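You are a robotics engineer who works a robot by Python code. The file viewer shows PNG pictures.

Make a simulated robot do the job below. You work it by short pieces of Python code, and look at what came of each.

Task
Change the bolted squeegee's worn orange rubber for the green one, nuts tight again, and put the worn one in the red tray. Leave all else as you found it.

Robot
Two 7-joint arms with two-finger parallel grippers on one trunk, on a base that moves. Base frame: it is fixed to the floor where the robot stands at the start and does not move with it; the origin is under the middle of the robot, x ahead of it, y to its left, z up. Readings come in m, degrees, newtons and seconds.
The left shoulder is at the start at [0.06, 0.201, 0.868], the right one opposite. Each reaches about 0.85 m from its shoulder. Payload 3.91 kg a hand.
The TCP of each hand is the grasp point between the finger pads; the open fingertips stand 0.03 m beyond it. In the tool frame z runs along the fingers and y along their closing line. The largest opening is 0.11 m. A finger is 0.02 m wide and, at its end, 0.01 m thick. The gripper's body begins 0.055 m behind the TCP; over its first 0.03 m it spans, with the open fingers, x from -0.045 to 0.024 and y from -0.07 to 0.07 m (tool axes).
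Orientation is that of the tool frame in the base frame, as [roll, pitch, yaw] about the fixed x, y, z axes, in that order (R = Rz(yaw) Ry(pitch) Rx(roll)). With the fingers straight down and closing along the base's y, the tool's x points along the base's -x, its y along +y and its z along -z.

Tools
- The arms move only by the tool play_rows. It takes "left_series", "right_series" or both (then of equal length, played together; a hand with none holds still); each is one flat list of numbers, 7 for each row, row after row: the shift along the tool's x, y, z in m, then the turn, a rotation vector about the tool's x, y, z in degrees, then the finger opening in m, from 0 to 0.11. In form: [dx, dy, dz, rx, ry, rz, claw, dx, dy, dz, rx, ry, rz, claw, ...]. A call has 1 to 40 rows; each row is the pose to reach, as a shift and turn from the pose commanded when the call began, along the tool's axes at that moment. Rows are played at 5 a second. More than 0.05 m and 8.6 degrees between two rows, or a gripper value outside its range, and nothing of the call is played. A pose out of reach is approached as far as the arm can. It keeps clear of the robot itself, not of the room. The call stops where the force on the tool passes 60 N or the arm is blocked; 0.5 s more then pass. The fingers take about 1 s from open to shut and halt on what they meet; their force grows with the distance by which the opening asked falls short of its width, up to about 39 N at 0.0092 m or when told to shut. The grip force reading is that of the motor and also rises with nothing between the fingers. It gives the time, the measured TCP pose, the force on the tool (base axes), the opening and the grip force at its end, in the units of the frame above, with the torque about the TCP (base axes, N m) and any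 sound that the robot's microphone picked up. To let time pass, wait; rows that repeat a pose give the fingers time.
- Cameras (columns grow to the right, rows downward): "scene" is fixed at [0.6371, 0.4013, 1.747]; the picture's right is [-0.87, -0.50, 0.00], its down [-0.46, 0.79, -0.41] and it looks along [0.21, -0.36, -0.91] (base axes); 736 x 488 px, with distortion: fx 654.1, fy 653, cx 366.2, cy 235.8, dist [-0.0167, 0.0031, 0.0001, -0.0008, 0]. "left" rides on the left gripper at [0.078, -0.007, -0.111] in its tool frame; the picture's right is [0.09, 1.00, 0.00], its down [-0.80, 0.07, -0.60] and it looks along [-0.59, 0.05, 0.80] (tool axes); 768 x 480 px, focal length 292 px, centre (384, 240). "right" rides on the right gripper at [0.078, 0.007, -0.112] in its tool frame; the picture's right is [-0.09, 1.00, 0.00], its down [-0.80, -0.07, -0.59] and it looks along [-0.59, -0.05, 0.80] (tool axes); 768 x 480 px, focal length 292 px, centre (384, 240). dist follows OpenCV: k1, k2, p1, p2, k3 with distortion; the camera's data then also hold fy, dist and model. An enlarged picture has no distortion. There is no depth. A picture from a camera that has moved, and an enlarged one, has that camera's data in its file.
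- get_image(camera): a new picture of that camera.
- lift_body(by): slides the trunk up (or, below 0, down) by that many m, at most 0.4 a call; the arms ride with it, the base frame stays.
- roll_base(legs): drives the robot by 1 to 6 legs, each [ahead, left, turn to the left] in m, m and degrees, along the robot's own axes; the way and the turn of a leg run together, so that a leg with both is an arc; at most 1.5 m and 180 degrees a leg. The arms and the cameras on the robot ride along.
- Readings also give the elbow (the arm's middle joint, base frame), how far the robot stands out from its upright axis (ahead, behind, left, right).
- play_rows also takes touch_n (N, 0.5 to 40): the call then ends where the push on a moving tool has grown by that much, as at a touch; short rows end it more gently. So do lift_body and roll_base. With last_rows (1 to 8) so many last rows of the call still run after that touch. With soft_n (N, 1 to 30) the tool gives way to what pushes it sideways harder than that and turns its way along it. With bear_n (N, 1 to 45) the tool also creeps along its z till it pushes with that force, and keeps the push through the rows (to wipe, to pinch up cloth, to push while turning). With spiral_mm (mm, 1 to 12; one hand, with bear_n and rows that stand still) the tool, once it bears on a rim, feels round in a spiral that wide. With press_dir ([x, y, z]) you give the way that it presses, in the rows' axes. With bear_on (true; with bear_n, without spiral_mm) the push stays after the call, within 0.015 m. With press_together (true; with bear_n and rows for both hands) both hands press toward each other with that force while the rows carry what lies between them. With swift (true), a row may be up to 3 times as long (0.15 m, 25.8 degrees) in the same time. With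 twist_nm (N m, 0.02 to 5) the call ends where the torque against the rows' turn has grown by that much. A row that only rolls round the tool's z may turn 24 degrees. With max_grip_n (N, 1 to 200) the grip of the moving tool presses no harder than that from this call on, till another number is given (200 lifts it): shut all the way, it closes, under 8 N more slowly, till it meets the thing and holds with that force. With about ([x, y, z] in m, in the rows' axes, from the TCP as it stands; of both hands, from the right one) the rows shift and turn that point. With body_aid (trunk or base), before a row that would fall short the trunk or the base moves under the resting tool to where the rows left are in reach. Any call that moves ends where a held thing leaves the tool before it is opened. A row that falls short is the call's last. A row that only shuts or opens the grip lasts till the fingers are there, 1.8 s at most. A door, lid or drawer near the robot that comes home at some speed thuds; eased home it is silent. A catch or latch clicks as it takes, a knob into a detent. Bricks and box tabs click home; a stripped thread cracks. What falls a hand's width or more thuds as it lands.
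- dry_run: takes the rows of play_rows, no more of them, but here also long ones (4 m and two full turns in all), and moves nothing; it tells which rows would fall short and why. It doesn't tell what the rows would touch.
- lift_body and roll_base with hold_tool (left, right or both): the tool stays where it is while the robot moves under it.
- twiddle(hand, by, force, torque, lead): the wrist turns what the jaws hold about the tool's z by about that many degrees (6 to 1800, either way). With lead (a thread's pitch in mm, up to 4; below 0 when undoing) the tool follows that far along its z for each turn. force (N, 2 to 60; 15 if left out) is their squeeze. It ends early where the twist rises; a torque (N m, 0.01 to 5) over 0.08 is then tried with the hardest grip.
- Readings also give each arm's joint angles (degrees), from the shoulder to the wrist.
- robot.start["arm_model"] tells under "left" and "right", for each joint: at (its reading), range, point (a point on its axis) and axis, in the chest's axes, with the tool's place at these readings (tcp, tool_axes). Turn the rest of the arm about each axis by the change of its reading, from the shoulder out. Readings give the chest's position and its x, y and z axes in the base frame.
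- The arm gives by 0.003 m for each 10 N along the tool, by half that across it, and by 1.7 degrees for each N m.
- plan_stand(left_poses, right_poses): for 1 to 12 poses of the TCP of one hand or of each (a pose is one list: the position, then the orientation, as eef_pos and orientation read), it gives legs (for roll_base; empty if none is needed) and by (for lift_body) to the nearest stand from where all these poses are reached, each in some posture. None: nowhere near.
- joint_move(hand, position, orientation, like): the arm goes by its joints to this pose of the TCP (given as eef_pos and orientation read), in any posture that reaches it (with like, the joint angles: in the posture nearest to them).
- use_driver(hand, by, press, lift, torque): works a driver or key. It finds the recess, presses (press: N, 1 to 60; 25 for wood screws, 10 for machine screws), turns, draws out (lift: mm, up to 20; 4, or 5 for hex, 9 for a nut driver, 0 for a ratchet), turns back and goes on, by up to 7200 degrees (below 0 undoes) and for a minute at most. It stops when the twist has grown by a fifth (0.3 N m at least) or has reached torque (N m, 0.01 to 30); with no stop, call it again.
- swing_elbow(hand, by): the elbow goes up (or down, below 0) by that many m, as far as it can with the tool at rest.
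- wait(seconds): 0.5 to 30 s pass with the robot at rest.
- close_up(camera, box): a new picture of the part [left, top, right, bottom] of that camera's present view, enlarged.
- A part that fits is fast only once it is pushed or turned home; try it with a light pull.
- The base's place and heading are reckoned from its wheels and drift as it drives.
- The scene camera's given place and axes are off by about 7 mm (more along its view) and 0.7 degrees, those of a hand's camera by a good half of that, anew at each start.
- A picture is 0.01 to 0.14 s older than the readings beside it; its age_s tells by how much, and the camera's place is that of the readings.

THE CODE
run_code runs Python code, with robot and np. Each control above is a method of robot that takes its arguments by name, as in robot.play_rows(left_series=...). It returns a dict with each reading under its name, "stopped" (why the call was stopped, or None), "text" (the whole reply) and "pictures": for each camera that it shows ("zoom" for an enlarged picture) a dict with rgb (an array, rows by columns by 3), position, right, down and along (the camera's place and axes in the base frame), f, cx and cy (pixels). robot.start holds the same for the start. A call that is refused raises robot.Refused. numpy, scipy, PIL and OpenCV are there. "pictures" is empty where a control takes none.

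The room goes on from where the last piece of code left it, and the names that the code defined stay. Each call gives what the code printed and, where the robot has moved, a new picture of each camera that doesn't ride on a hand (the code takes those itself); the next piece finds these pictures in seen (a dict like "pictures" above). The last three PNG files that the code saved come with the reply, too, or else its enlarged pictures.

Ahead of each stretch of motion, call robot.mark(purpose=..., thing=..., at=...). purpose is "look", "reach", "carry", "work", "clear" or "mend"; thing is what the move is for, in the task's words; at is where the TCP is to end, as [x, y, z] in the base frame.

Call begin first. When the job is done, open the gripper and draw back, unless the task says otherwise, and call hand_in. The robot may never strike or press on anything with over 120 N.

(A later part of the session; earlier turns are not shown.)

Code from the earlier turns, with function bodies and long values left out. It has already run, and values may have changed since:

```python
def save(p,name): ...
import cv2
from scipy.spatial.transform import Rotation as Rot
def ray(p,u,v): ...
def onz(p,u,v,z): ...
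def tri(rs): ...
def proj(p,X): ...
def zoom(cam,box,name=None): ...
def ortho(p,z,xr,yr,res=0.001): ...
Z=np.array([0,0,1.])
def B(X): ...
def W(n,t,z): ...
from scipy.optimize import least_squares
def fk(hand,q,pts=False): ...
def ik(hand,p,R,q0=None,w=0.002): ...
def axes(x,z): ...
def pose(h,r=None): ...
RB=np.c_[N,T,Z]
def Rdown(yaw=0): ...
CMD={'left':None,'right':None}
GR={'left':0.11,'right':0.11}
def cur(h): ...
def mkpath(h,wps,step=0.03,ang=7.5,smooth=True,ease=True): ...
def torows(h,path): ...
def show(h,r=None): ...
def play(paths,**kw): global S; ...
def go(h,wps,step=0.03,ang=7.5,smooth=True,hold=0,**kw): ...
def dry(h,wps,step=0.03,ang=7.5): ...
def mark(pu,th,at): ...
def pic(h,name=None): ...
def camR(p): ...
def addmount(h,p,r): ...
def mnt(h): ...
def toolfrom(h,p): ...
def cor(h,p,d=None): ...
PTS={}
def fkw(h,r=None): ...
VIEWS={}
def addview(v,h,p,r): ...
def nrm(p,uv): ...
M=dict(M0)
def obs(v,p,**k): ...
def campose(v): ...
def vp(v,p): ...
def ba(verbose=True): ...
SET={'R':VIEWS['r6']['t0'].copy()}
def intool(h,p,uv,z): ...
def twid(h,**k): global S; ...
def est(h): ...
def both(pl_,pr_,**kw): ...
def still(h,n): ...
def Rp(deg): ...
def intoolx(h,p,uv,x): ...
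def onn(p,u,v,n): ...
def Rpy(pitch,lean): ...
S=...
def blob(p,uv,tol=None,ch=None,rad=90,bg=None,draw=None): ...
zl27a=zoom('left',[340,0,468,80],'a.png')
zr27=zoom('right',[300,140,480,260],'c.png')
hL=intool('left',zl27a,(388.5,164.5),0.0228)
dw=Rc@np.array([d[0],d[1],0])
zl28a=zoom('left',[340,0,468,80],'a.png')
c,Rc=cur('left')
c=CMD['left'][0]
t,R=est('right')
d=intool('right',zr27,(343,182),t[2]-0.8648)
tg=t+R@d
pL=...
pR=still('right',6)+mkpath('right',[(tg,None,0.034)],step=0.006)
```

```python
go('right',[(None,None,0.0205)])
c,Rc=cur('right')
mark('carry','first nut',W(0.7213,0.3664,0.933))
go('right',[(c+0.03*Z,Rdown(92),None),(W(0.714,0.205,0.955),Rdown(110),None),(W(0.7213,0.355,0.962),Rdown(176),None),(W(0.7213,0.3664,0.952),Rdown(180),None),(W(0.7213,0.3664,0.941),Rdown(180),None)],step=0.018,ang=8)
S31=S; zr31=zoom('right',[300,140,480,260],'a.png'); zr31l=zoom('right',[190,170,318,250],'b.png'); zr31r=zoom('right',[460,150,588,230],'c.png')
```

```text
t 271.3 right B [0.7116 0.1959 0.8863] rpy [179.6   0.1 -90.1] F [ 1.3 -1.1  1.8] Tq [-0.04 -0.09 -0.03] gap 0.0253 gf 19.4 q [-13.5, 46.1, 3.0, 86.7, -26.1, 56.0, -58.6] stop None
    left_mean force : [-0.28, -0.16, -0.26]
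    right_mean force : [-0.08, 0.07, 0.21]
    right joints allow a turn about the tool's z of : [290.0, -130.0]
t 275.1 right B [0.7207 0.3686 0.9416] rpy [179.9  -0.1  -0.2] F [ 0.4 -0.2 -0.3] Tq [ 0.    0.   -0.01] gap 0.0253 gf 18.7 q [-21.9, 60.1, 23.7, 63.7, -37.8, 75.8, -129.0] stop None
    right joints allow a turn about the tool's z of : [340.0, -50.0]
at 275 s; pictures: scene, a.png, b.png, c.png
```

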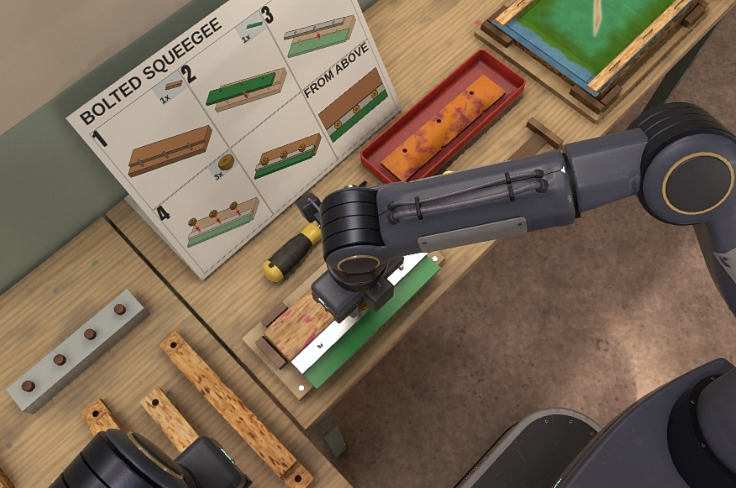

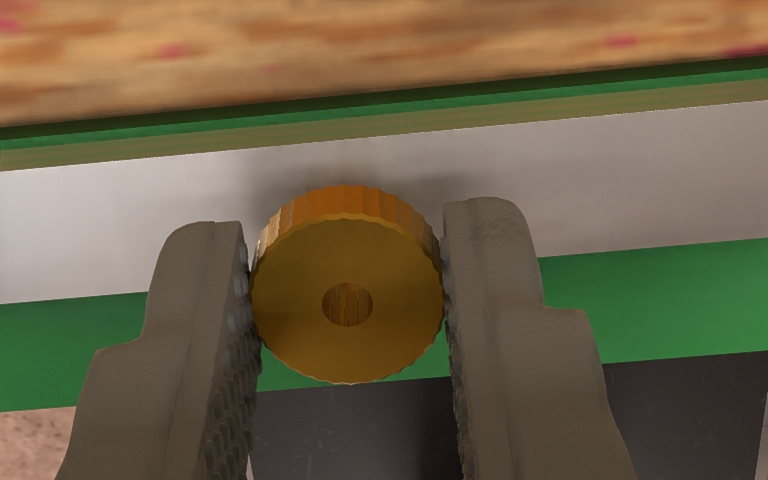

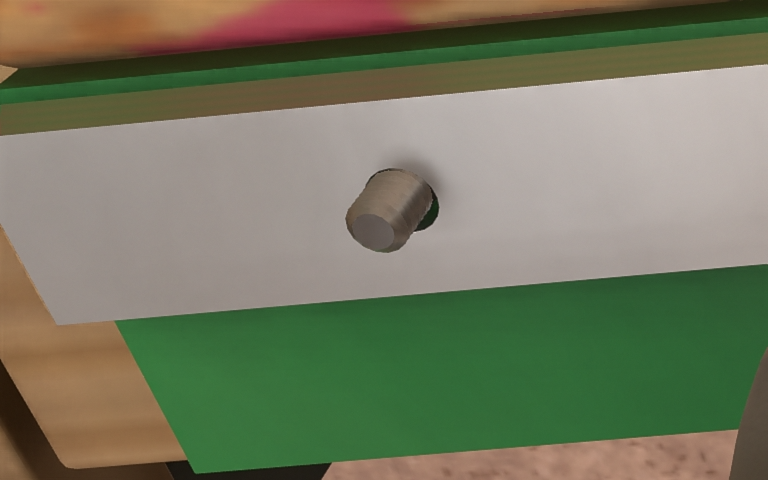

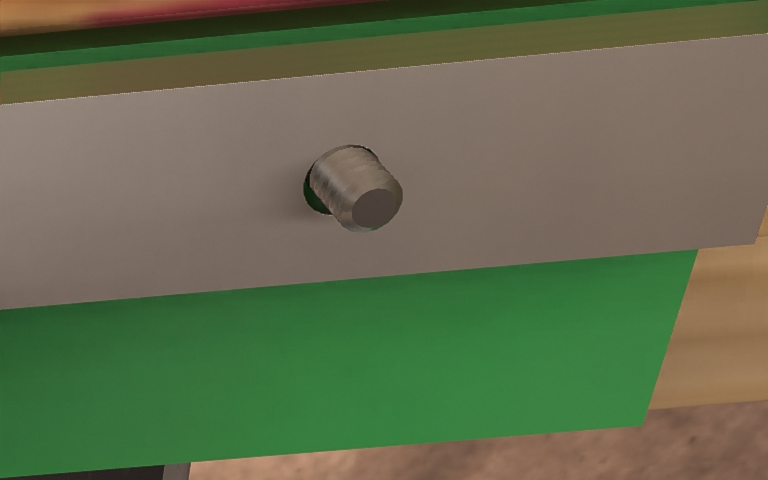

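```python
from scipy.optimize import brentq
SP=np.linalg.norm(PTS['stL3']-PTS['stR3'])/2; print(SP)
def pair(pa,ua,pb,ub,L):
    z=brentq(lambda z:np.linalg.norm(intool('right',pa,ua,z)-intool('right',pb,ub,z))-L,0,0.1)
    return intool('right',pa,ua,z),intool('right',pb,ub,z)
a,b=pair(zr31l,(373,232),zr31r,(373,208.5),2*SP); nut=intool('right',zr31,(347,304.5),0.021)
print(a,b,(a+b)/2,nut); t,R=est('right'); print(B(t),B(t+R@(a+b)/2),Rot.from_matrix(R@Rdown(180).T).as_rotvec(degrees=True)@RB)
```

```text
0.07790002755675245
[ 0.0005 -0.0764  0.0421] [0.0011 0.0794 0.0421] [0.0008 0.0015 0.0421] [ 0.0008 -0.      0.021 ]
[0.7208 0.3682 0.9413] [0.7216 0.3666 0.8992] [-0.154  -0.0189 -0.1835]
at 275 s; pictures: none, as the robot has not moved
```

```python
def track(p0,uv,p1,r=26,s=120):
    u,v=int(round(uv[0])),int(round(uv[1])); tpl=p0['rgb'][v-r:v+r+1,u-r:u+r+1]
    x0,y0=max(0,u-s),max(0,v-s); m=cv2.matchTemplate(p1['rgb'][y0:v+s,x0:u+s],tpl,cv2.TM_CCOEFF_NORMED); _,q,_,l=cv2.minMaxLoc(m)
    return (x0+l[0]+r+uv[0]-u,y0+l[1]+r+uv[1]-v),round(q,2)
c,Rc=cur('right')
go('right',[(c+W(0,-0.001,-0.004),None,None)],step=0.002)
def midcheck():
    l=zoom('right',[190,170,318,250],'b.png'); r_=zoom('right',[460,150,588,230],'c.png')
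    ua,qa=track(zr31l,(373,232),l); ub,qb=track(zr31r,(373,208.5),r_); a,b=pair(l,ua,r_,ub,2*SP); print(ua,qa,ub,qb,(a+b)/2); return (a+b)/2
m=midcheck()
```

```text
t 276.1 right B [0.7195 0.3653 0.9363] rpy [179.9   0.   -0.2] F [ 0.6  1.  -0.5] Tq [-0.02  0.    0.02] gap 0.0253 gf 19.0 q [-21.5, 60.1, 23.6, 64.5, -37.9, 75.1, -128.9] stop None
    right joints allow a turn about the tool's z of : [340.0, -50.0]
(331, 252) 0.97 (366, 225.5) 0.98 [ 0.0013 -0.0009  0.0378]
at 276 s; pictures: scene, b.png, c.png
```

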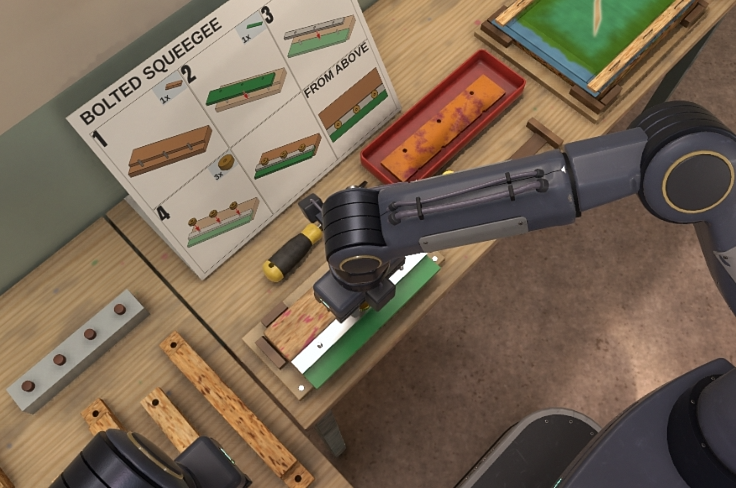

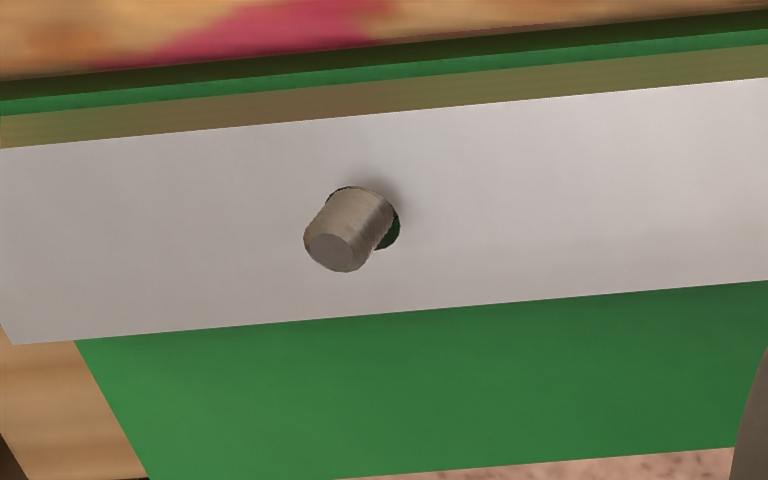

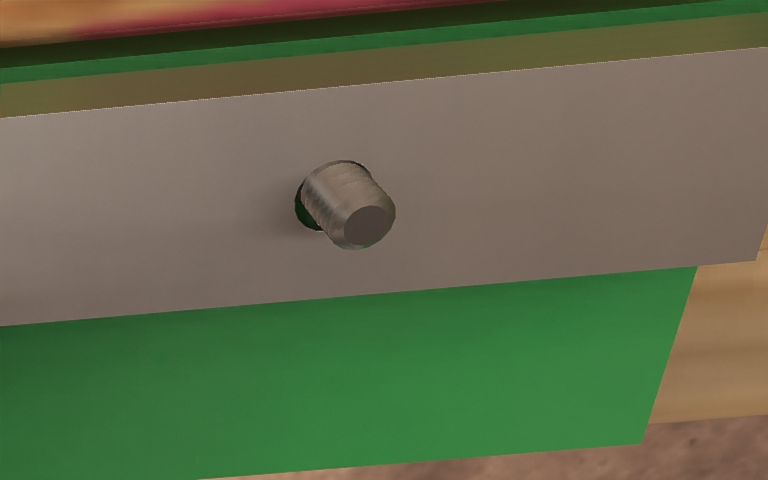

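```python
c,Rc=cur('right'); cc=c+W(0.0004,0.0007,0)
go('right',[(cc-0.001*Z,None,None),(cc-0.009*Z,None,None)],step=0.001,touch_n=4)
m=midcheck(); z=zoom('right',[300,140,480,260],'a.png')
```

```text
t 278.4 right B [0.7208 0.366  0.9321] rpy [179.9   0.   -0.2] F [-0.4 -0.8  0. ] Tq [ 0.02 -0.04  0.01] gap 0.0253 gf 18.8 q [-21.6, 60.6, 23.5, 64.4, -38.0, 74.6, -128.8] stop stopped in row 9 (right hand): the force on the tool changed by as much as was asked; the commanded pose now lies on the row's line, as far along as the tool got
    right joints allow a turn about the tool's z of : [340.0, -50.0]
    stopped in row 9 (right hand) : the force on the tool changed by as much as was asked; the commanded pose now lies on the row's line, as far along as the tool got
(321, 282) 0.96 (395, 254.5) 0.97 [ 0.0007 -0.0001  0.0329]
at 278 s; pictures: scene, b.png, c.png, a.png
```

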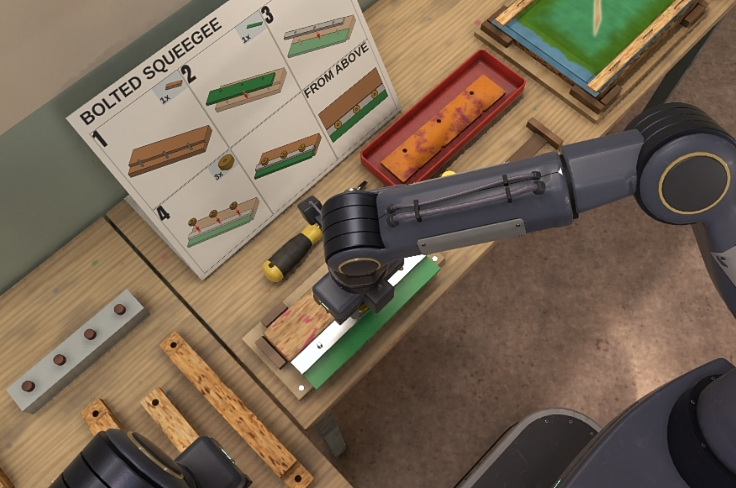

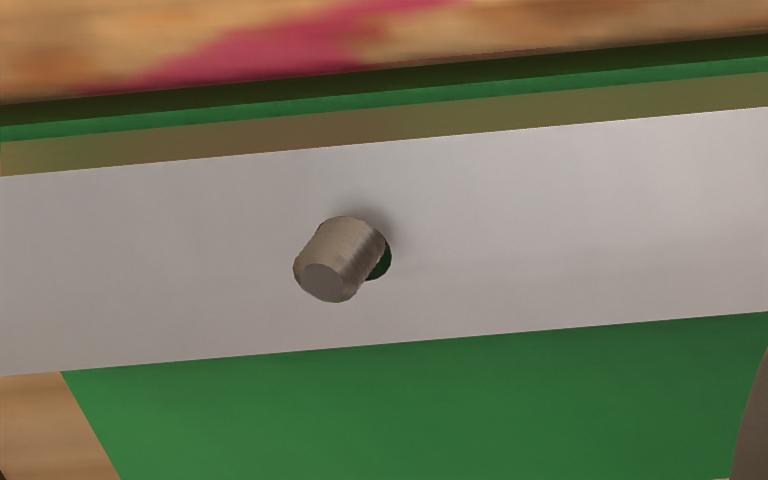

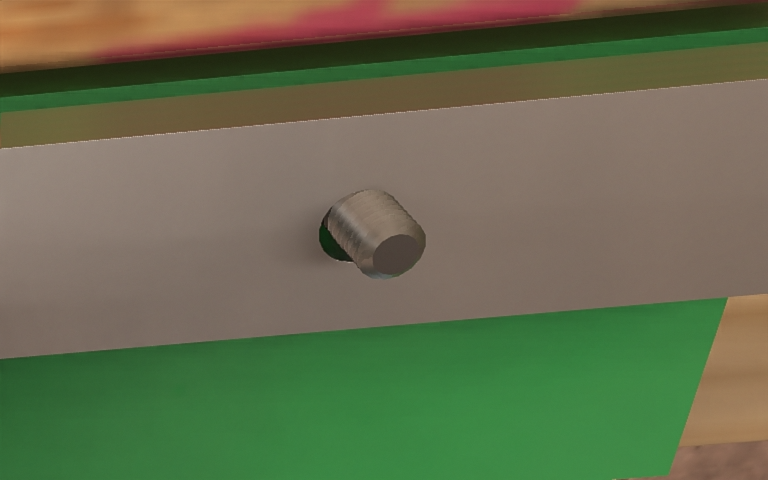

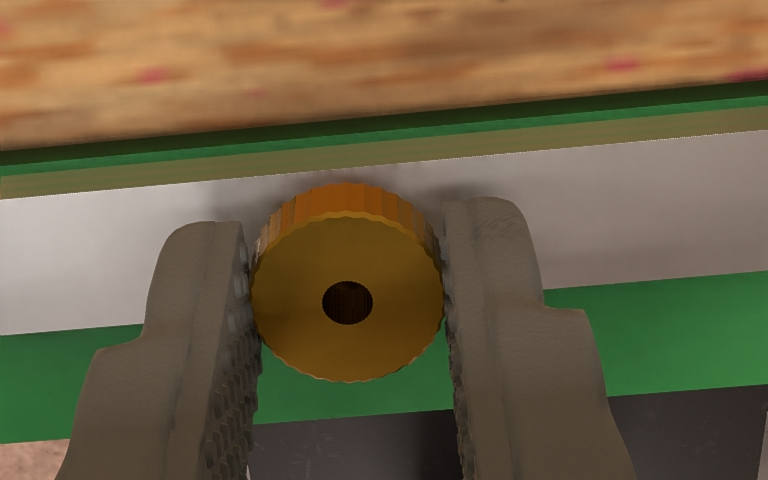

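```python
mark('work','middle nut',W(0.7213,0.3664,0.928))
r=twid('right',by=1800,lead=1.0,force=20,torque=0.5)
S32=S; zr32=zoom('right',[300,140,480,260],'a.png'); pr32=pic('right','b.png'); zoom('left',[40,110,232,230],'c.png')
```

```text
t 342.6 right B [0.723  0.3648 0.9293] rpy [-180.    -1.3 -171.6] F [0.4 0.1 0.4] Tq [ 0.01 -0.02  0.  ] gap 0.0397 gf 0.0 q [-35.9, 59.6, -6.1, 63.0, -11.8, 70.0, 28.5] stop it turns too hard, or the strokes slip, at about 0.38 N m
    left_mean force : [0.14, -0.01, -0.26]
    right_mean force : [0.1, 0.01, -0.42]
    fingers rolled : 1481.0
    strokes : 11
at 343 s; pictures: scene, a.png, b.png, c.png
```

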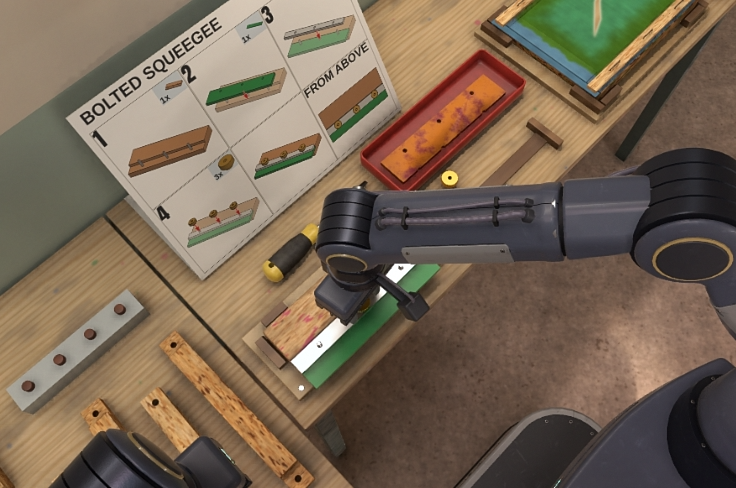

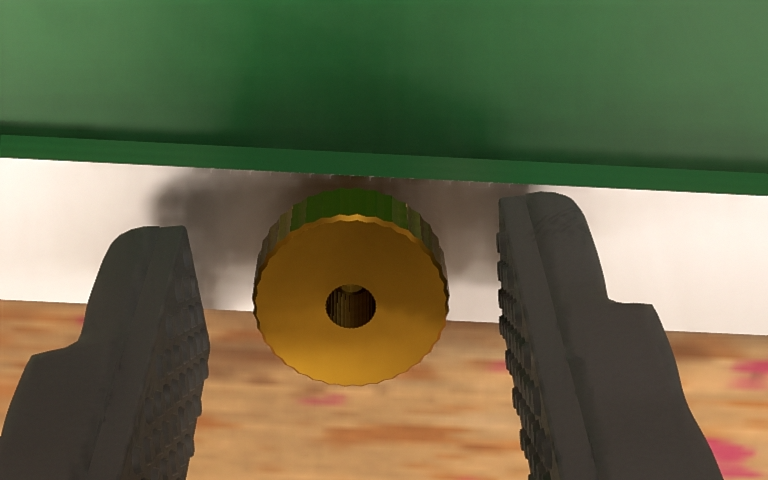

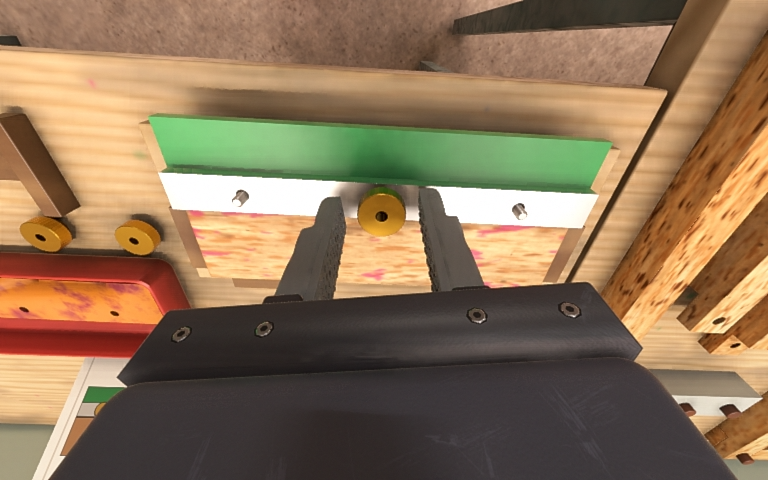

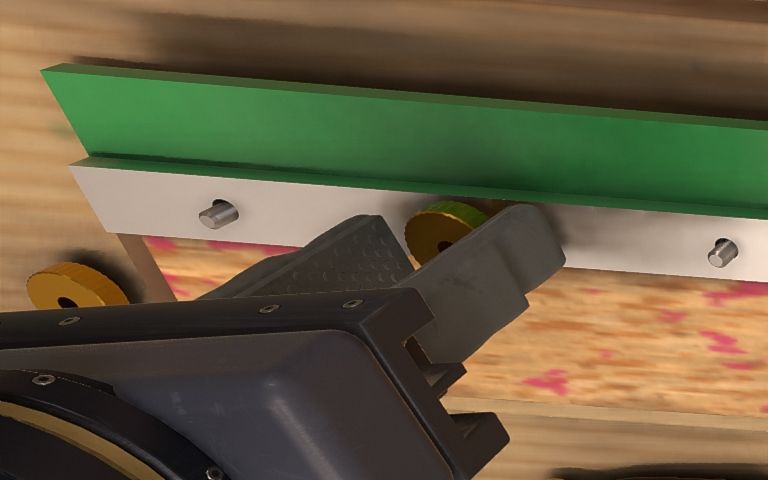

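```python
zr32l=zoom('right',[176,160,304,240],'a.png'); zr32r=zoom('right',[456,170,584,250],'b.png'); zr32n=zoom('right',[0,180,192,300],'c.png')
print(S['text'][-400:])
```

```text
right_elbow: [0.5267, 0.0576, 1.2475]
trunk travel left (down, up): [-0.472, 0.118]
robot x, y, heading: [0.2664, 0.2328, -15.6]
stands out: [0.581, 0.287, 0.419, 0.297]
chest position: [0.2698, 0.2335, 1.0279]
chest axes: [[0.963, -0.2693, -0.002], [0.2693, 0.963, -0.0011], [0.0022, 0.0005, 1.0]]
fingers rolled: 1481.0
strokes: 11
stopped: it turns too hard, or the strokes slip, at about 0.38 N m
at 343 s; pictures: a.png, b.png, c.png
```

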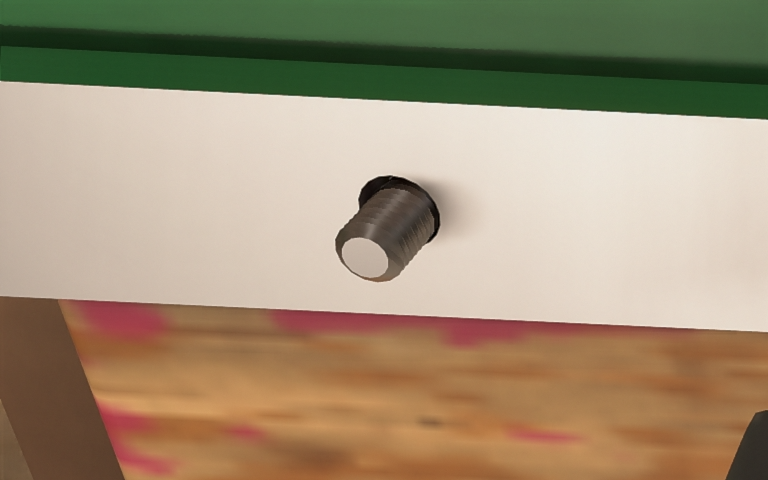

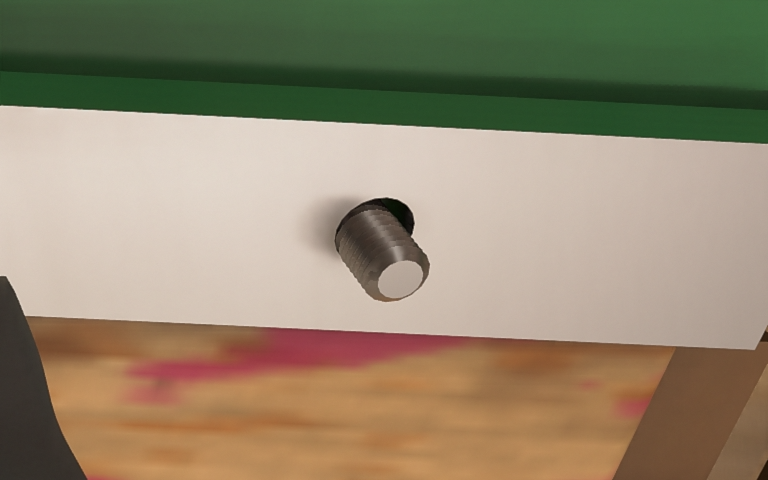

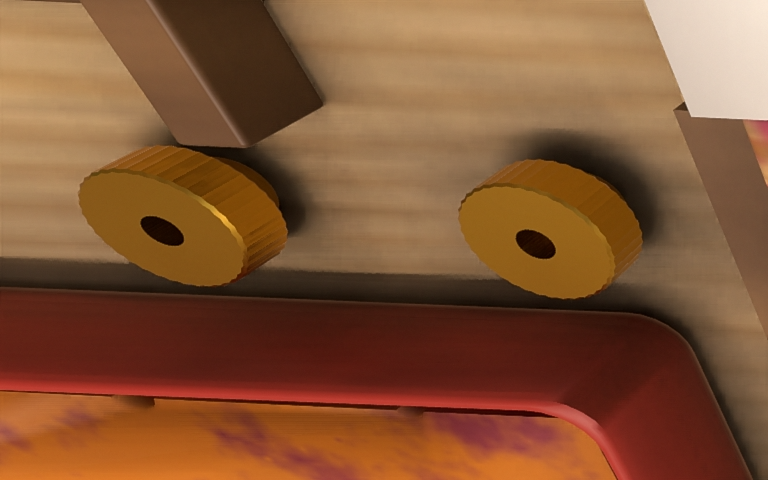

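```python
addview('r32','right',zr32,S32); V=VIEWS['r32']
a,b=pair(zr32l,(365,258),zr32r,(400.5,279),2*SP); A=V['t']+V['R']@a; Bq=V['t']+V['R']@b; mid=(A+Bq)/2
x,e=tri([ray(vp('r32',zr32),351,306),(mid,Z)]); print(B(A),B(Bq),'nut above stud top',x[2]-mid[2],e,'was',PTS['nutM'][2]-PTS['stM3'][2])
NM=onz(vp('r32',zr32n),536,244,0.8648); NL=onz(vp('r32',zr32n),162,230.5,0.8648); print(B(NM),B(SET['M']),B(NL),B(SET['L']))
if abs(x[2]-mid[2]-0.0075)<0.001:
    CMD['right']=(V['t'],V['R']); c=V['t']; GR['right']=0.038
    mark('reach','second nut',W(0.776,0.187,0.886))
    go('right',[(c+0.028*Z,Rdown(15),None),(W(0.735,0.33,0.965),Rdown(50),None),(W(0.775,0.195,0.955),Rdown(160),None),(W(0.776,0.187,0.92),Rdown(180),0.037)],step=0.02,ang=8.3)
    S33=S; zr33=zoom('right',[300,140,480,260],'a.png')
```

```text
[0.7225 0.2876 0.8996] [0.7229 0.4434 0.8991] nut above stud top 0.0072539447907468135 [6.037791262188171e-05, 6.0377912621889404e-05] was 0.007636781956065097
[0.7767 0.1868 0.8648] [0.7743 0.1857 0.8847] [0.7773 0.1205 0.8648] [0.7763 0.1207 0.886 ]
t 347.8 right B [0.777  0.1871 0.9182] rpy [-179.9   -0.3    0.2] F [ 0.2 -0.4 -0.1] Tq [-0.05 -0.01  0.02] gap 0.0368 gf 0.0 q [-0.8, 53.5, 24.8, 68.9, -41.1, 72.2, -146.6] stop None
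    right joints allow a turn about the tool's z of : [360.0, -30.0]
at 348 s; pictures: scene, a.png
```

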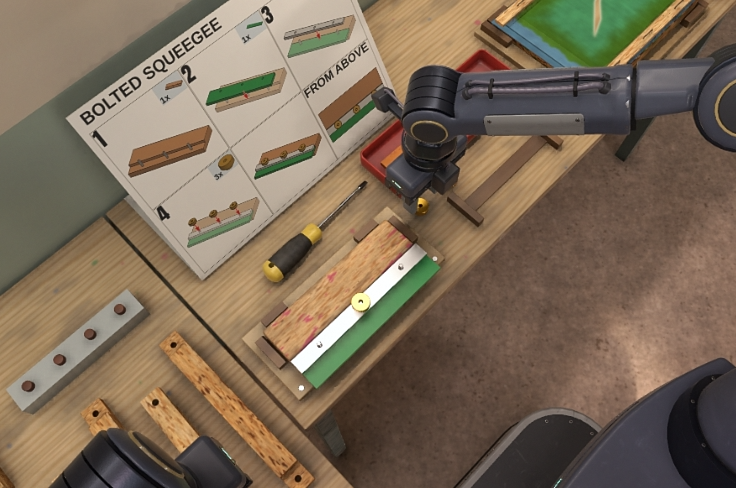

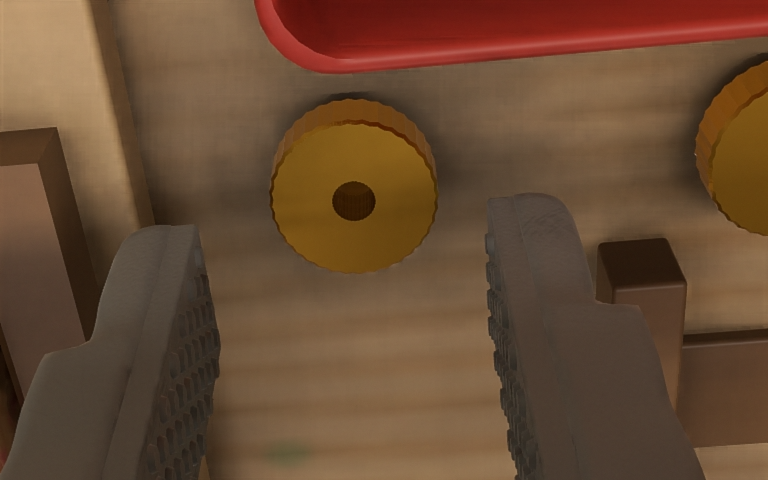

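```python
t,R=est('right'); d=intool('right',zr33,(354,201),t[2]-0.8648); tg=t+R@d; tg[2]=0.8858; print(d,B(tg))
go('right',[(tg,None,0.034)],step=0.011)
z=zoom('right',[300,140,480,260],'a.png')
go('right',[(None,None,0.0205)])
zr34=zoom('right',[300,140,480,260],'b.png'); print(B(est('right')[0]))
```

```text
[-0.0003  0.0007  0.0532] [0.7766 0.1867 0.8858]
t 350.0 right B [0.7764 0.188  0.8862] rpy [-179.9   -0.2    0.1] F [ 0.2 -0.   1.1] Tq [ 0.   -0.01  0.02] gap 0.0335 gf 0.1 q [-0.1, 56.1, 23.7, 70.5, -42.4, 68.2, -145.6] stop None
    right joints allow a turn about the tool's z of : [360.0, -30.0]
t 350.7 right B [0.7766 0.1878 0.8865] rpy [180.    0.    0.1] F [0.5 0.4 0.6] Tq [ 0.03 -0.02  0.01] gap 0.025 gf 17.3 q [-0.1, 56.1, 23.7, 70.3, -42.3, 68.4, -145.6] stop None
    left_mean force : [0.01, -0.14, -0.03]
    right_mean force : [-0.16, -0.01, 0.27]
    right joints allow a turn about the tool's z of : [360.0, -30.0]
[0.7762 0.1882 0.8855]
at 351 s; pictures: scene, a.png, b.png
```

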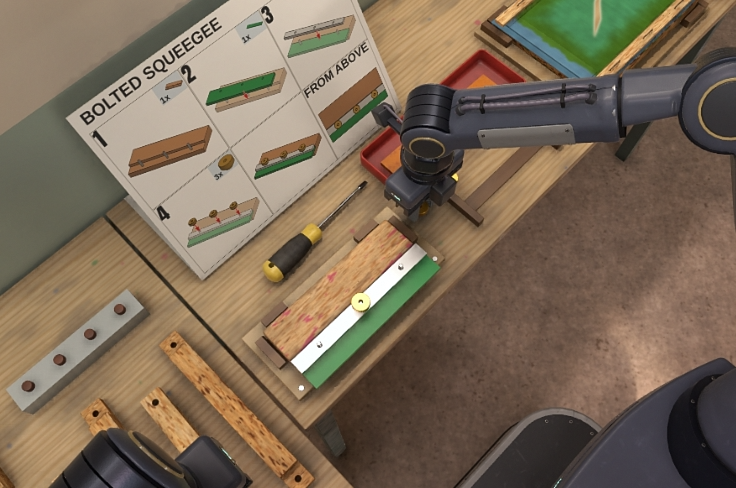

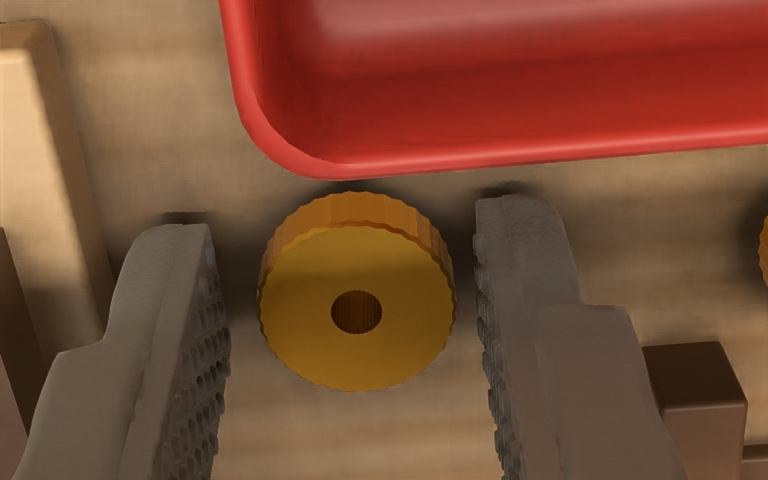

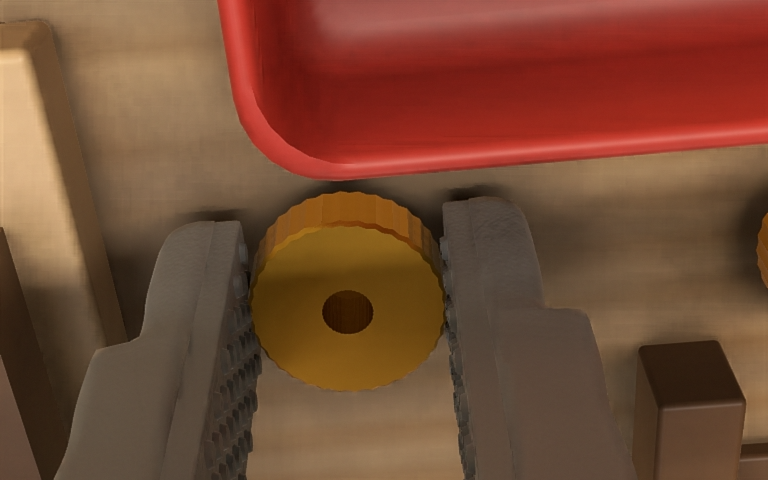

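```python
c,Rc=cur('right')
mark('carry','second nut',W(0.7224,0.4437,0.932))
go('right',[(c+0.035*Z,None,None),(W(0.772,0.21,0.96),None,None),(W(0.7245,0.43,0.966),None,None),(W(0.7224,0.4437,0.955),None,None),(W(0.7224,0.4437,0.940),None,None)],step=0.02)
S35=S; zr35=zoom('right',[270,140,462,260],'a.png'); zr35m=zoom('right',[460,150,588,230],'b.png'); zr35r=zoom('right',[590,140,718,220],'c.png')
```

```text
t 354.9 right B [0.7205 0.4448 0.9399] rpy [179.9   0.    0.1] F [-0.3  0.  -0.6] Tq [ 0.    0.   -0.01] gap 0.025 gf 16.8 q [-30.0, 70.2, 25.0, 48.1, -38.7, 81.6, -127.1] stop None
    right joints allow a turn about the tool's z of : [320.0, -50.0]
at 355 s; pictures: scene, a.png, b.png, c.png
```

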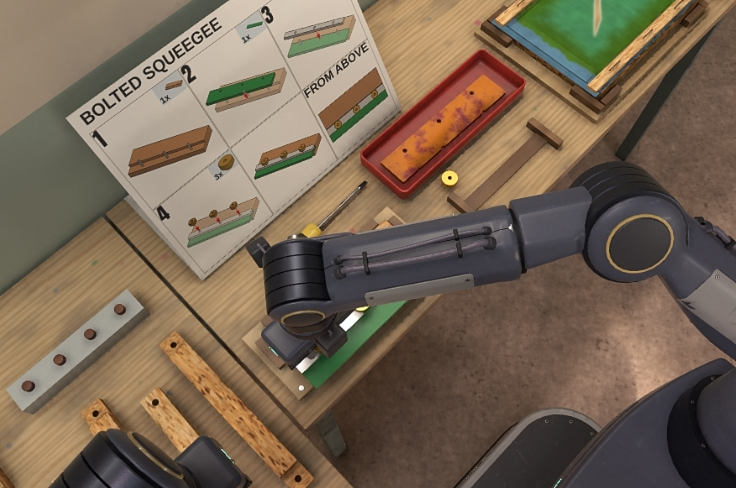

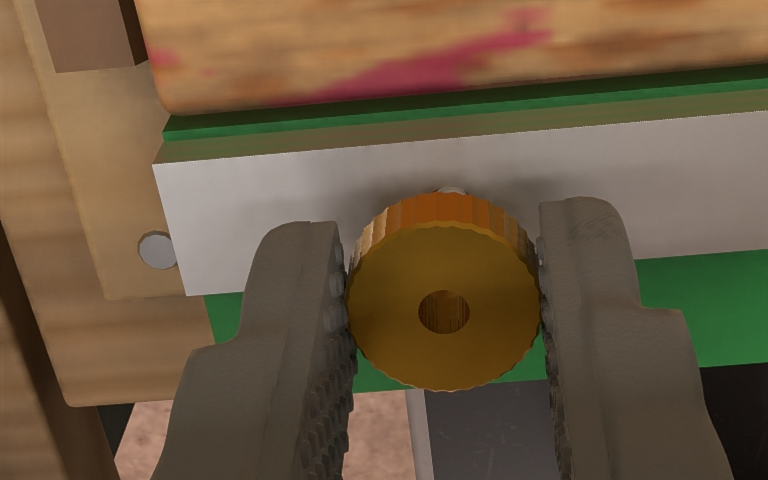

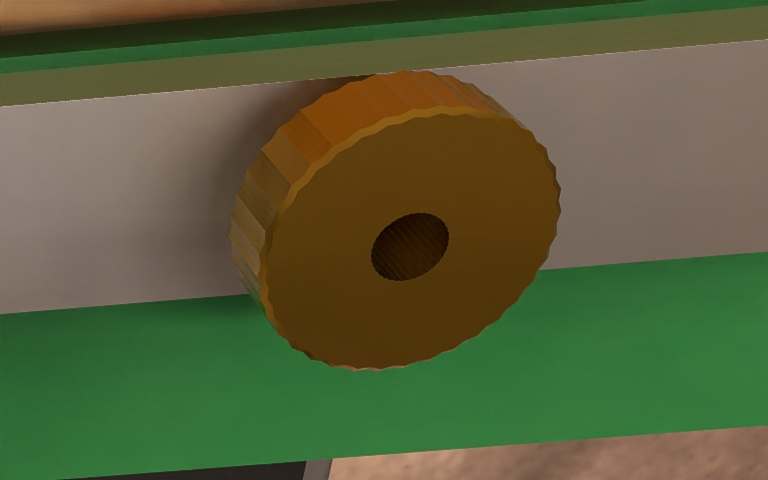

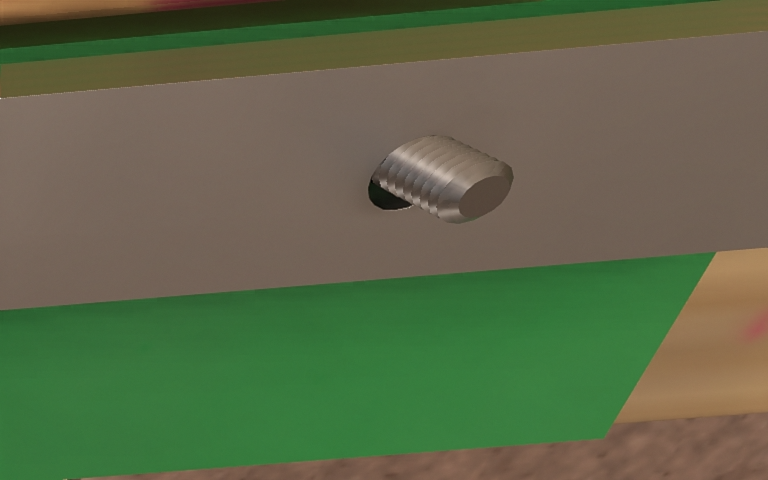

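```python
def locate(items):
    # items: (pic, uv, point in the squeegee's frame [n,t,z] from the middle stud's top); gives tool position in that frame
    t,R=est('right'); a,b=M['right']
    def f(x):
        Rt=Rot.from_rotvec(x[3:]).as_matrix()@RB.T@R; o=x[:3]+Rt@a; C=Rt@b; r=[]
        for p,uv,X in items:
            q=C.T@(np.array(X)-o); r+=list((q[:2]/q[2]-nrm(p,uv))/0.0008)
        return np.r_[r,x[3:5]/0.0015,x[5]/0.01]
    s=least_squares(f,np.r_[B(t)-[0.722,0.366,0.8994],0,0,0],x_scale=0.001); x=s.x
    print('tool',x[:3],np.degrees(x[3:]),'res',s.fun.round(1),'mid',B(t)-x[:3]); return x[:3],Rot.from_rotvec(x[3:]).as_matrix()@RB.T@R
IT=[(zr35m,(410,246.5),(0,0,0.0073)),(zr35r,(485,198),(0,-SP,0))]
x,Rt=locate(IT)
IT+=[(zr35,(152,164),(0.0103,SP+0.0421,-0.008)),(zr35,(187,296),(-0.0117,SP+0.0421,-0.008))]
x,Rt=locate(IT)
nut=intool('right',zr35,(444,312),0.021); print(nut, 'err',x+Rt@(nut+[0,0,0.0155])-[0,SP,0])
print(intool('right',zr35,(450,187),x[2]+0.008))
```

```text
tool [-0.0023  0.0788  0.0395] [ 0.0015 -0.0003  0.1195] res [ 0.   0.  -0.  -0.   0.  -0.   0.2] mid [0.7228 0.3662 0.9003]
tool [-0.0019  0.0789  0.0398] [ 0.0121 -0.0085 -0.031 ] res [ 0.2  0.8 -0.1 -0.6  0.1 -0.  -0.2 -0.3  0.1 -0.1 -0.1] mid [0.7224 0.366  0.9001]
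[-0.0003  0.      0.021 ] err [-0.0022  0.001   0.0033]
[0.0046 0.0012 0.0478]
at 355 s; pictures: none, as the robot has not moved
```

```python
c,Rc=cur('right')
go('right',[(c+W(0.0012,-0.0002,-0.002),None,None)],step=0.001)
def recheck(IT,boxes,target):
    new={}; it=[]
    for i,(p,bx) in enumerate(boxes): new[id(p)]=zoom('right',bx,'abc'[i]+'.png')
    for p,uv,X in IT:
        u,q=track(p,uv,new[id(p)],r=45 if X[2]>0.005 else 26); it.append((new[id(p)],u,X)); print(u,q,end=' ')
    x,Rt=locate(it); e=x+Rt@(nut+[0,0,0.0155])-target; print('err',e); return e
BX=[(zr35,[270,140,462,260]),(zr35m,[460,150,588,230]),(zr35r,[590,140,718,220])]
e=recheck(IT,BX,np.array([0,SP,0]))
```

```text
t 355.9 right B [0.7226 0.4456 0.9378] rpy [179.9   0.    0.1] F [ 0.1  0.1 -0.3] Tq [ 0.04  0.02 -0.02] gap 0.025 gf 16.7 q [-30.0, 70.7, 25.0, 47.4, -38.8, 81.7, -127.4] stop None
    right joints allow a turn about the tool's z of : [320.0, -50.0]
(421, 281.5) 0.98 (498, 232) 0.99 (156, 185) 0.99 (191, 316) 0.99 tool [0.0005 0.0794 0.0376] [ 0.0081 -0.0074 -0.0341] res [ 0.2  0.7 -0.1 -0.5  0.3  0.1 -0.4 -0.4  0.1 -0.1 -0.1] mid [0.722  0.3663 0.8999]
err [0.0001 0.0015 0.0011]
at 356 s; pictures: scene, a.png, b.png, c.png
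```

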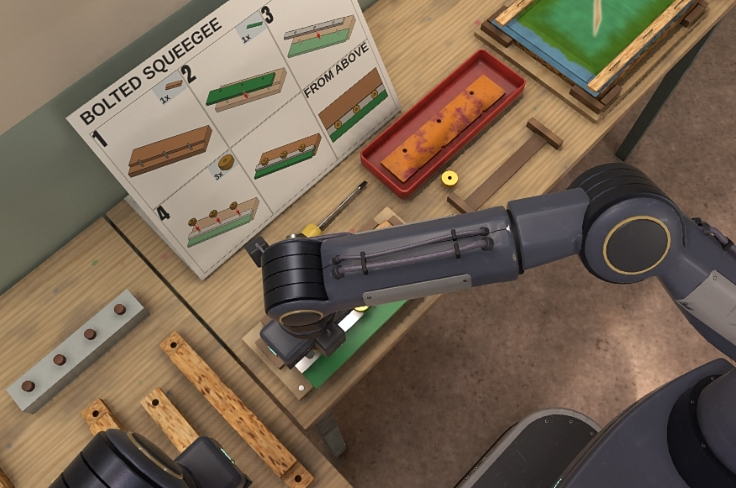

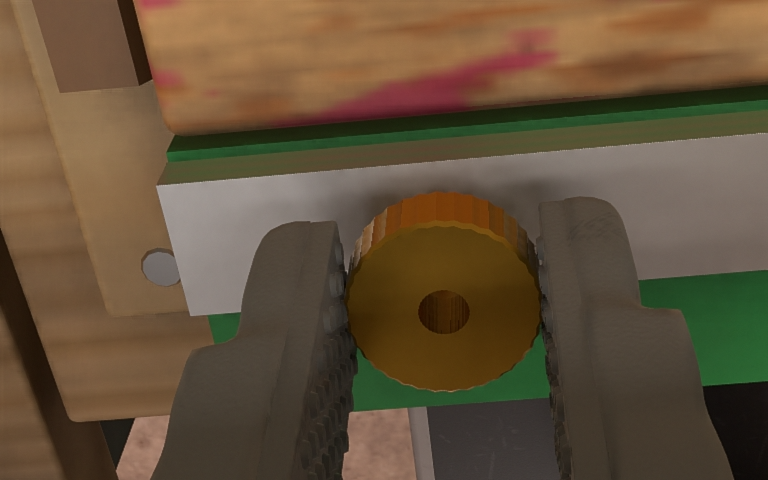

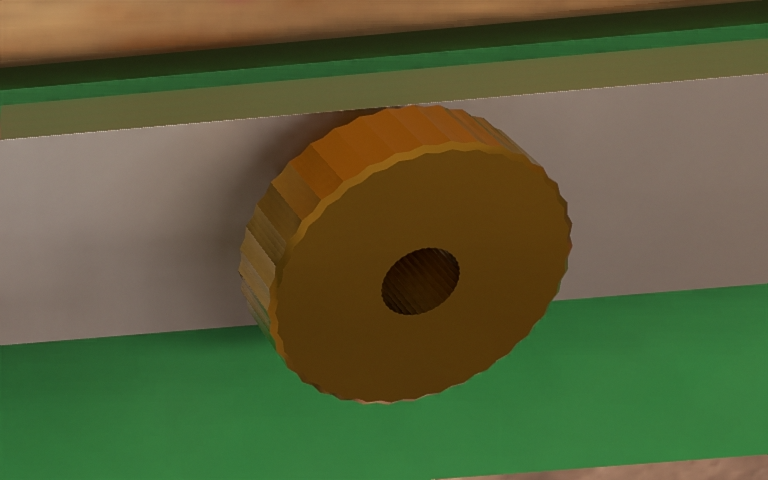

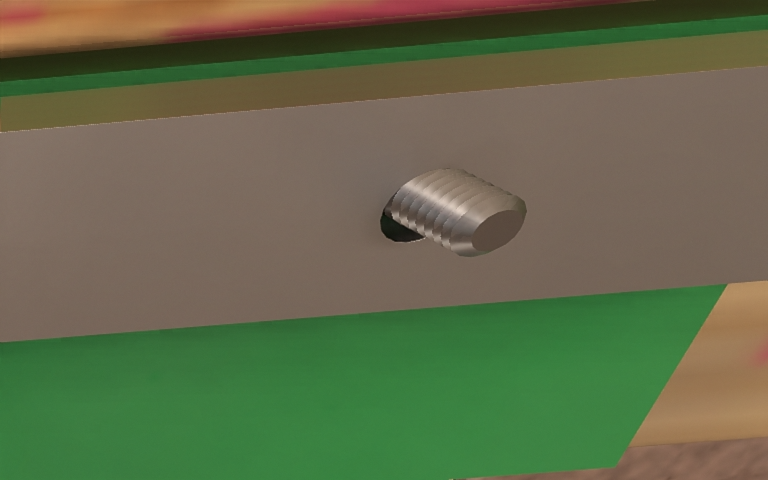

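```python
c,Rc=cur('right'); cc=c+W(-0.0003,-0.0007,0)
play({'right':[(cc,Rc,0.0205)]+[(cc-0.001*k*Z,Rc,0.0205) for k in (0.4,1,2,3,4,5,6,7,8,9,10)]},touch_n=4)
e=recheck(IT,BX,np.array([0,SP,0]))
```

```text
t 358.8 right B [0.7231 0.4444 0.9308] rpy [179.9   0.    0.1] F [-1.  -0.7 -0.5] Tq [-0.03  0.04  0.  ] gap 0.025 gf 16.5 q [-29.8, 71.1, 24.8, 47.8, -38.9, 81.0, -127.4] stop stopped in row 12 (right hand): the force on the tool changed by as much as was asked; the commanded pose now lies on the row's line, as far along as the tool got
    right joints allow a turn about the tool's z of : [320.0, -50.0]
    stopped in row 12 (right hand) : the force on the tool changed by as much as was asked; the commanded pose now lies on the row's line, as far along as the tool got
(432, 313.5) 0.95 (533, 263) 0.98 (137, 202) 0.99 (174, 335) 0.98 tool [0.0002 0.078  0.0318] [-0.0091 -0.0087  0.126 ] res [-0.1  1.   0.  -0.6  0.4 -0.2 -0.3 -0.2 -0.1 -0.1  0.2] mid [0.7227 0.3663 0.8996]
err [-0.0001  0.0001 -0.0047]
at 359 s; pictures: scene, a.png, b.png, c.png
```

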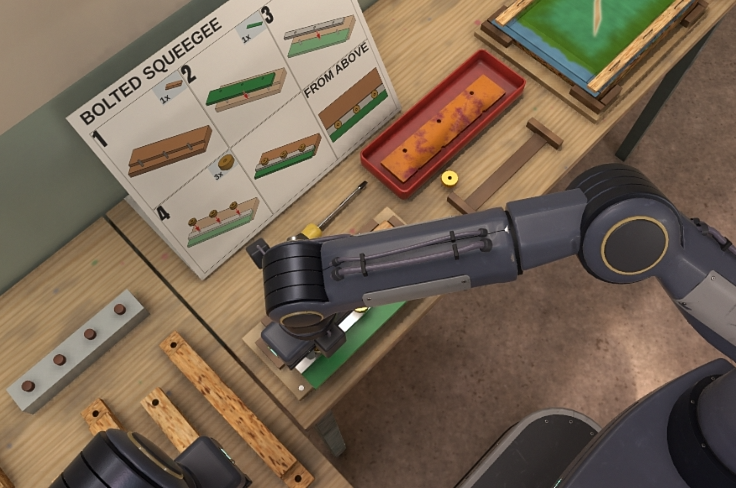

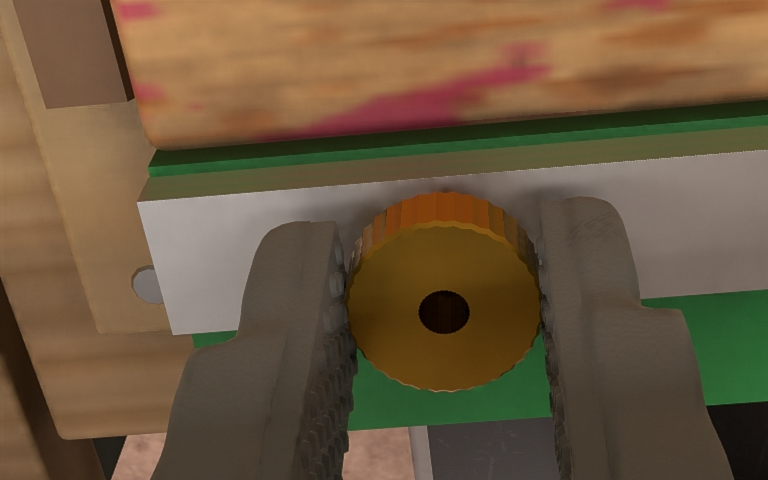

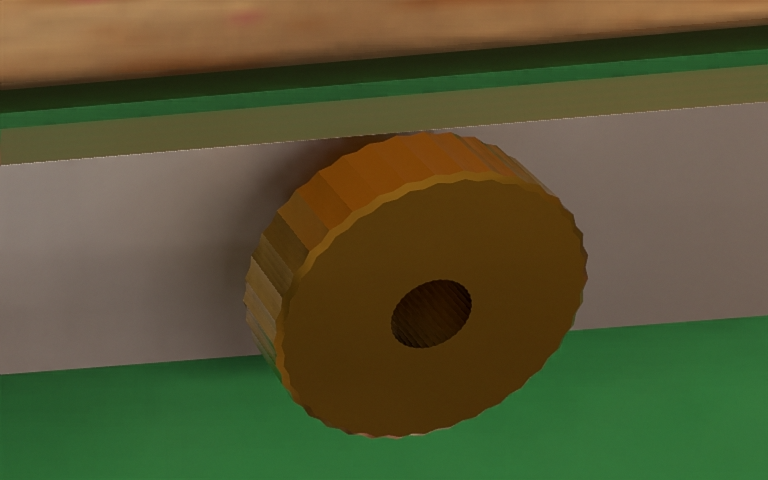

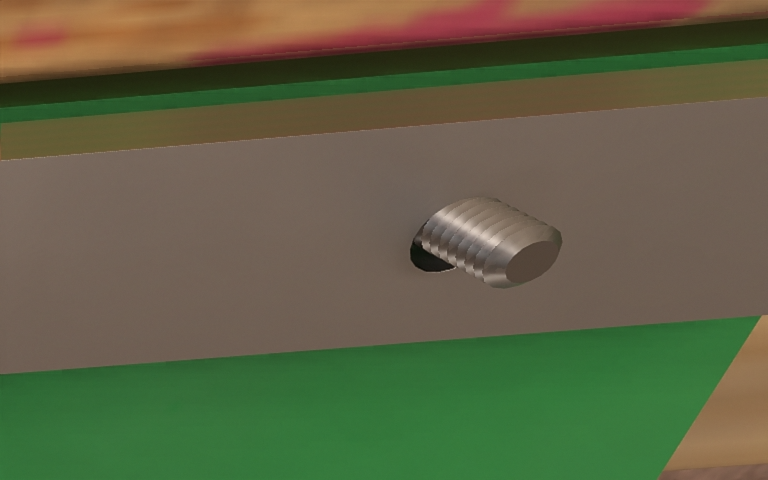

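```python
mark('work','left nut',W(0.7226,0.444,0.928))
r=twid('right',by=1800,lead=1.0,force=20,torque=0.5)
S36=S; zr36=zoom('right',[300,140,480,260],'a.png'); zr36m=zoom('right',[30,130,286,290],'b.png'); pr36=pic('right','c.png')
```

```text
t 426.6 right B [0.7219 0.4452 0.9269] rpy [-179.7   -0.9  155.7] F [-0.2 -1.  -0.3] Tq [ 0.01 -0.03  0.  ] gap 0.04 gf 0.0 q [-43.2, 70.0, -11.3, 47.6, -4.6, 76.0, 63.3] stop it turns too hard, or the strokes slip, at about 0.39 N m
    left_mean force : [0.04, 0.09, 0.18]
    right_mean force : [-0.83, -0.39, -0.22]
    fingers rolled : 1513.0
    strokes : 11
at 427 s; pictures: scene, a.png, b.png, c.png
```

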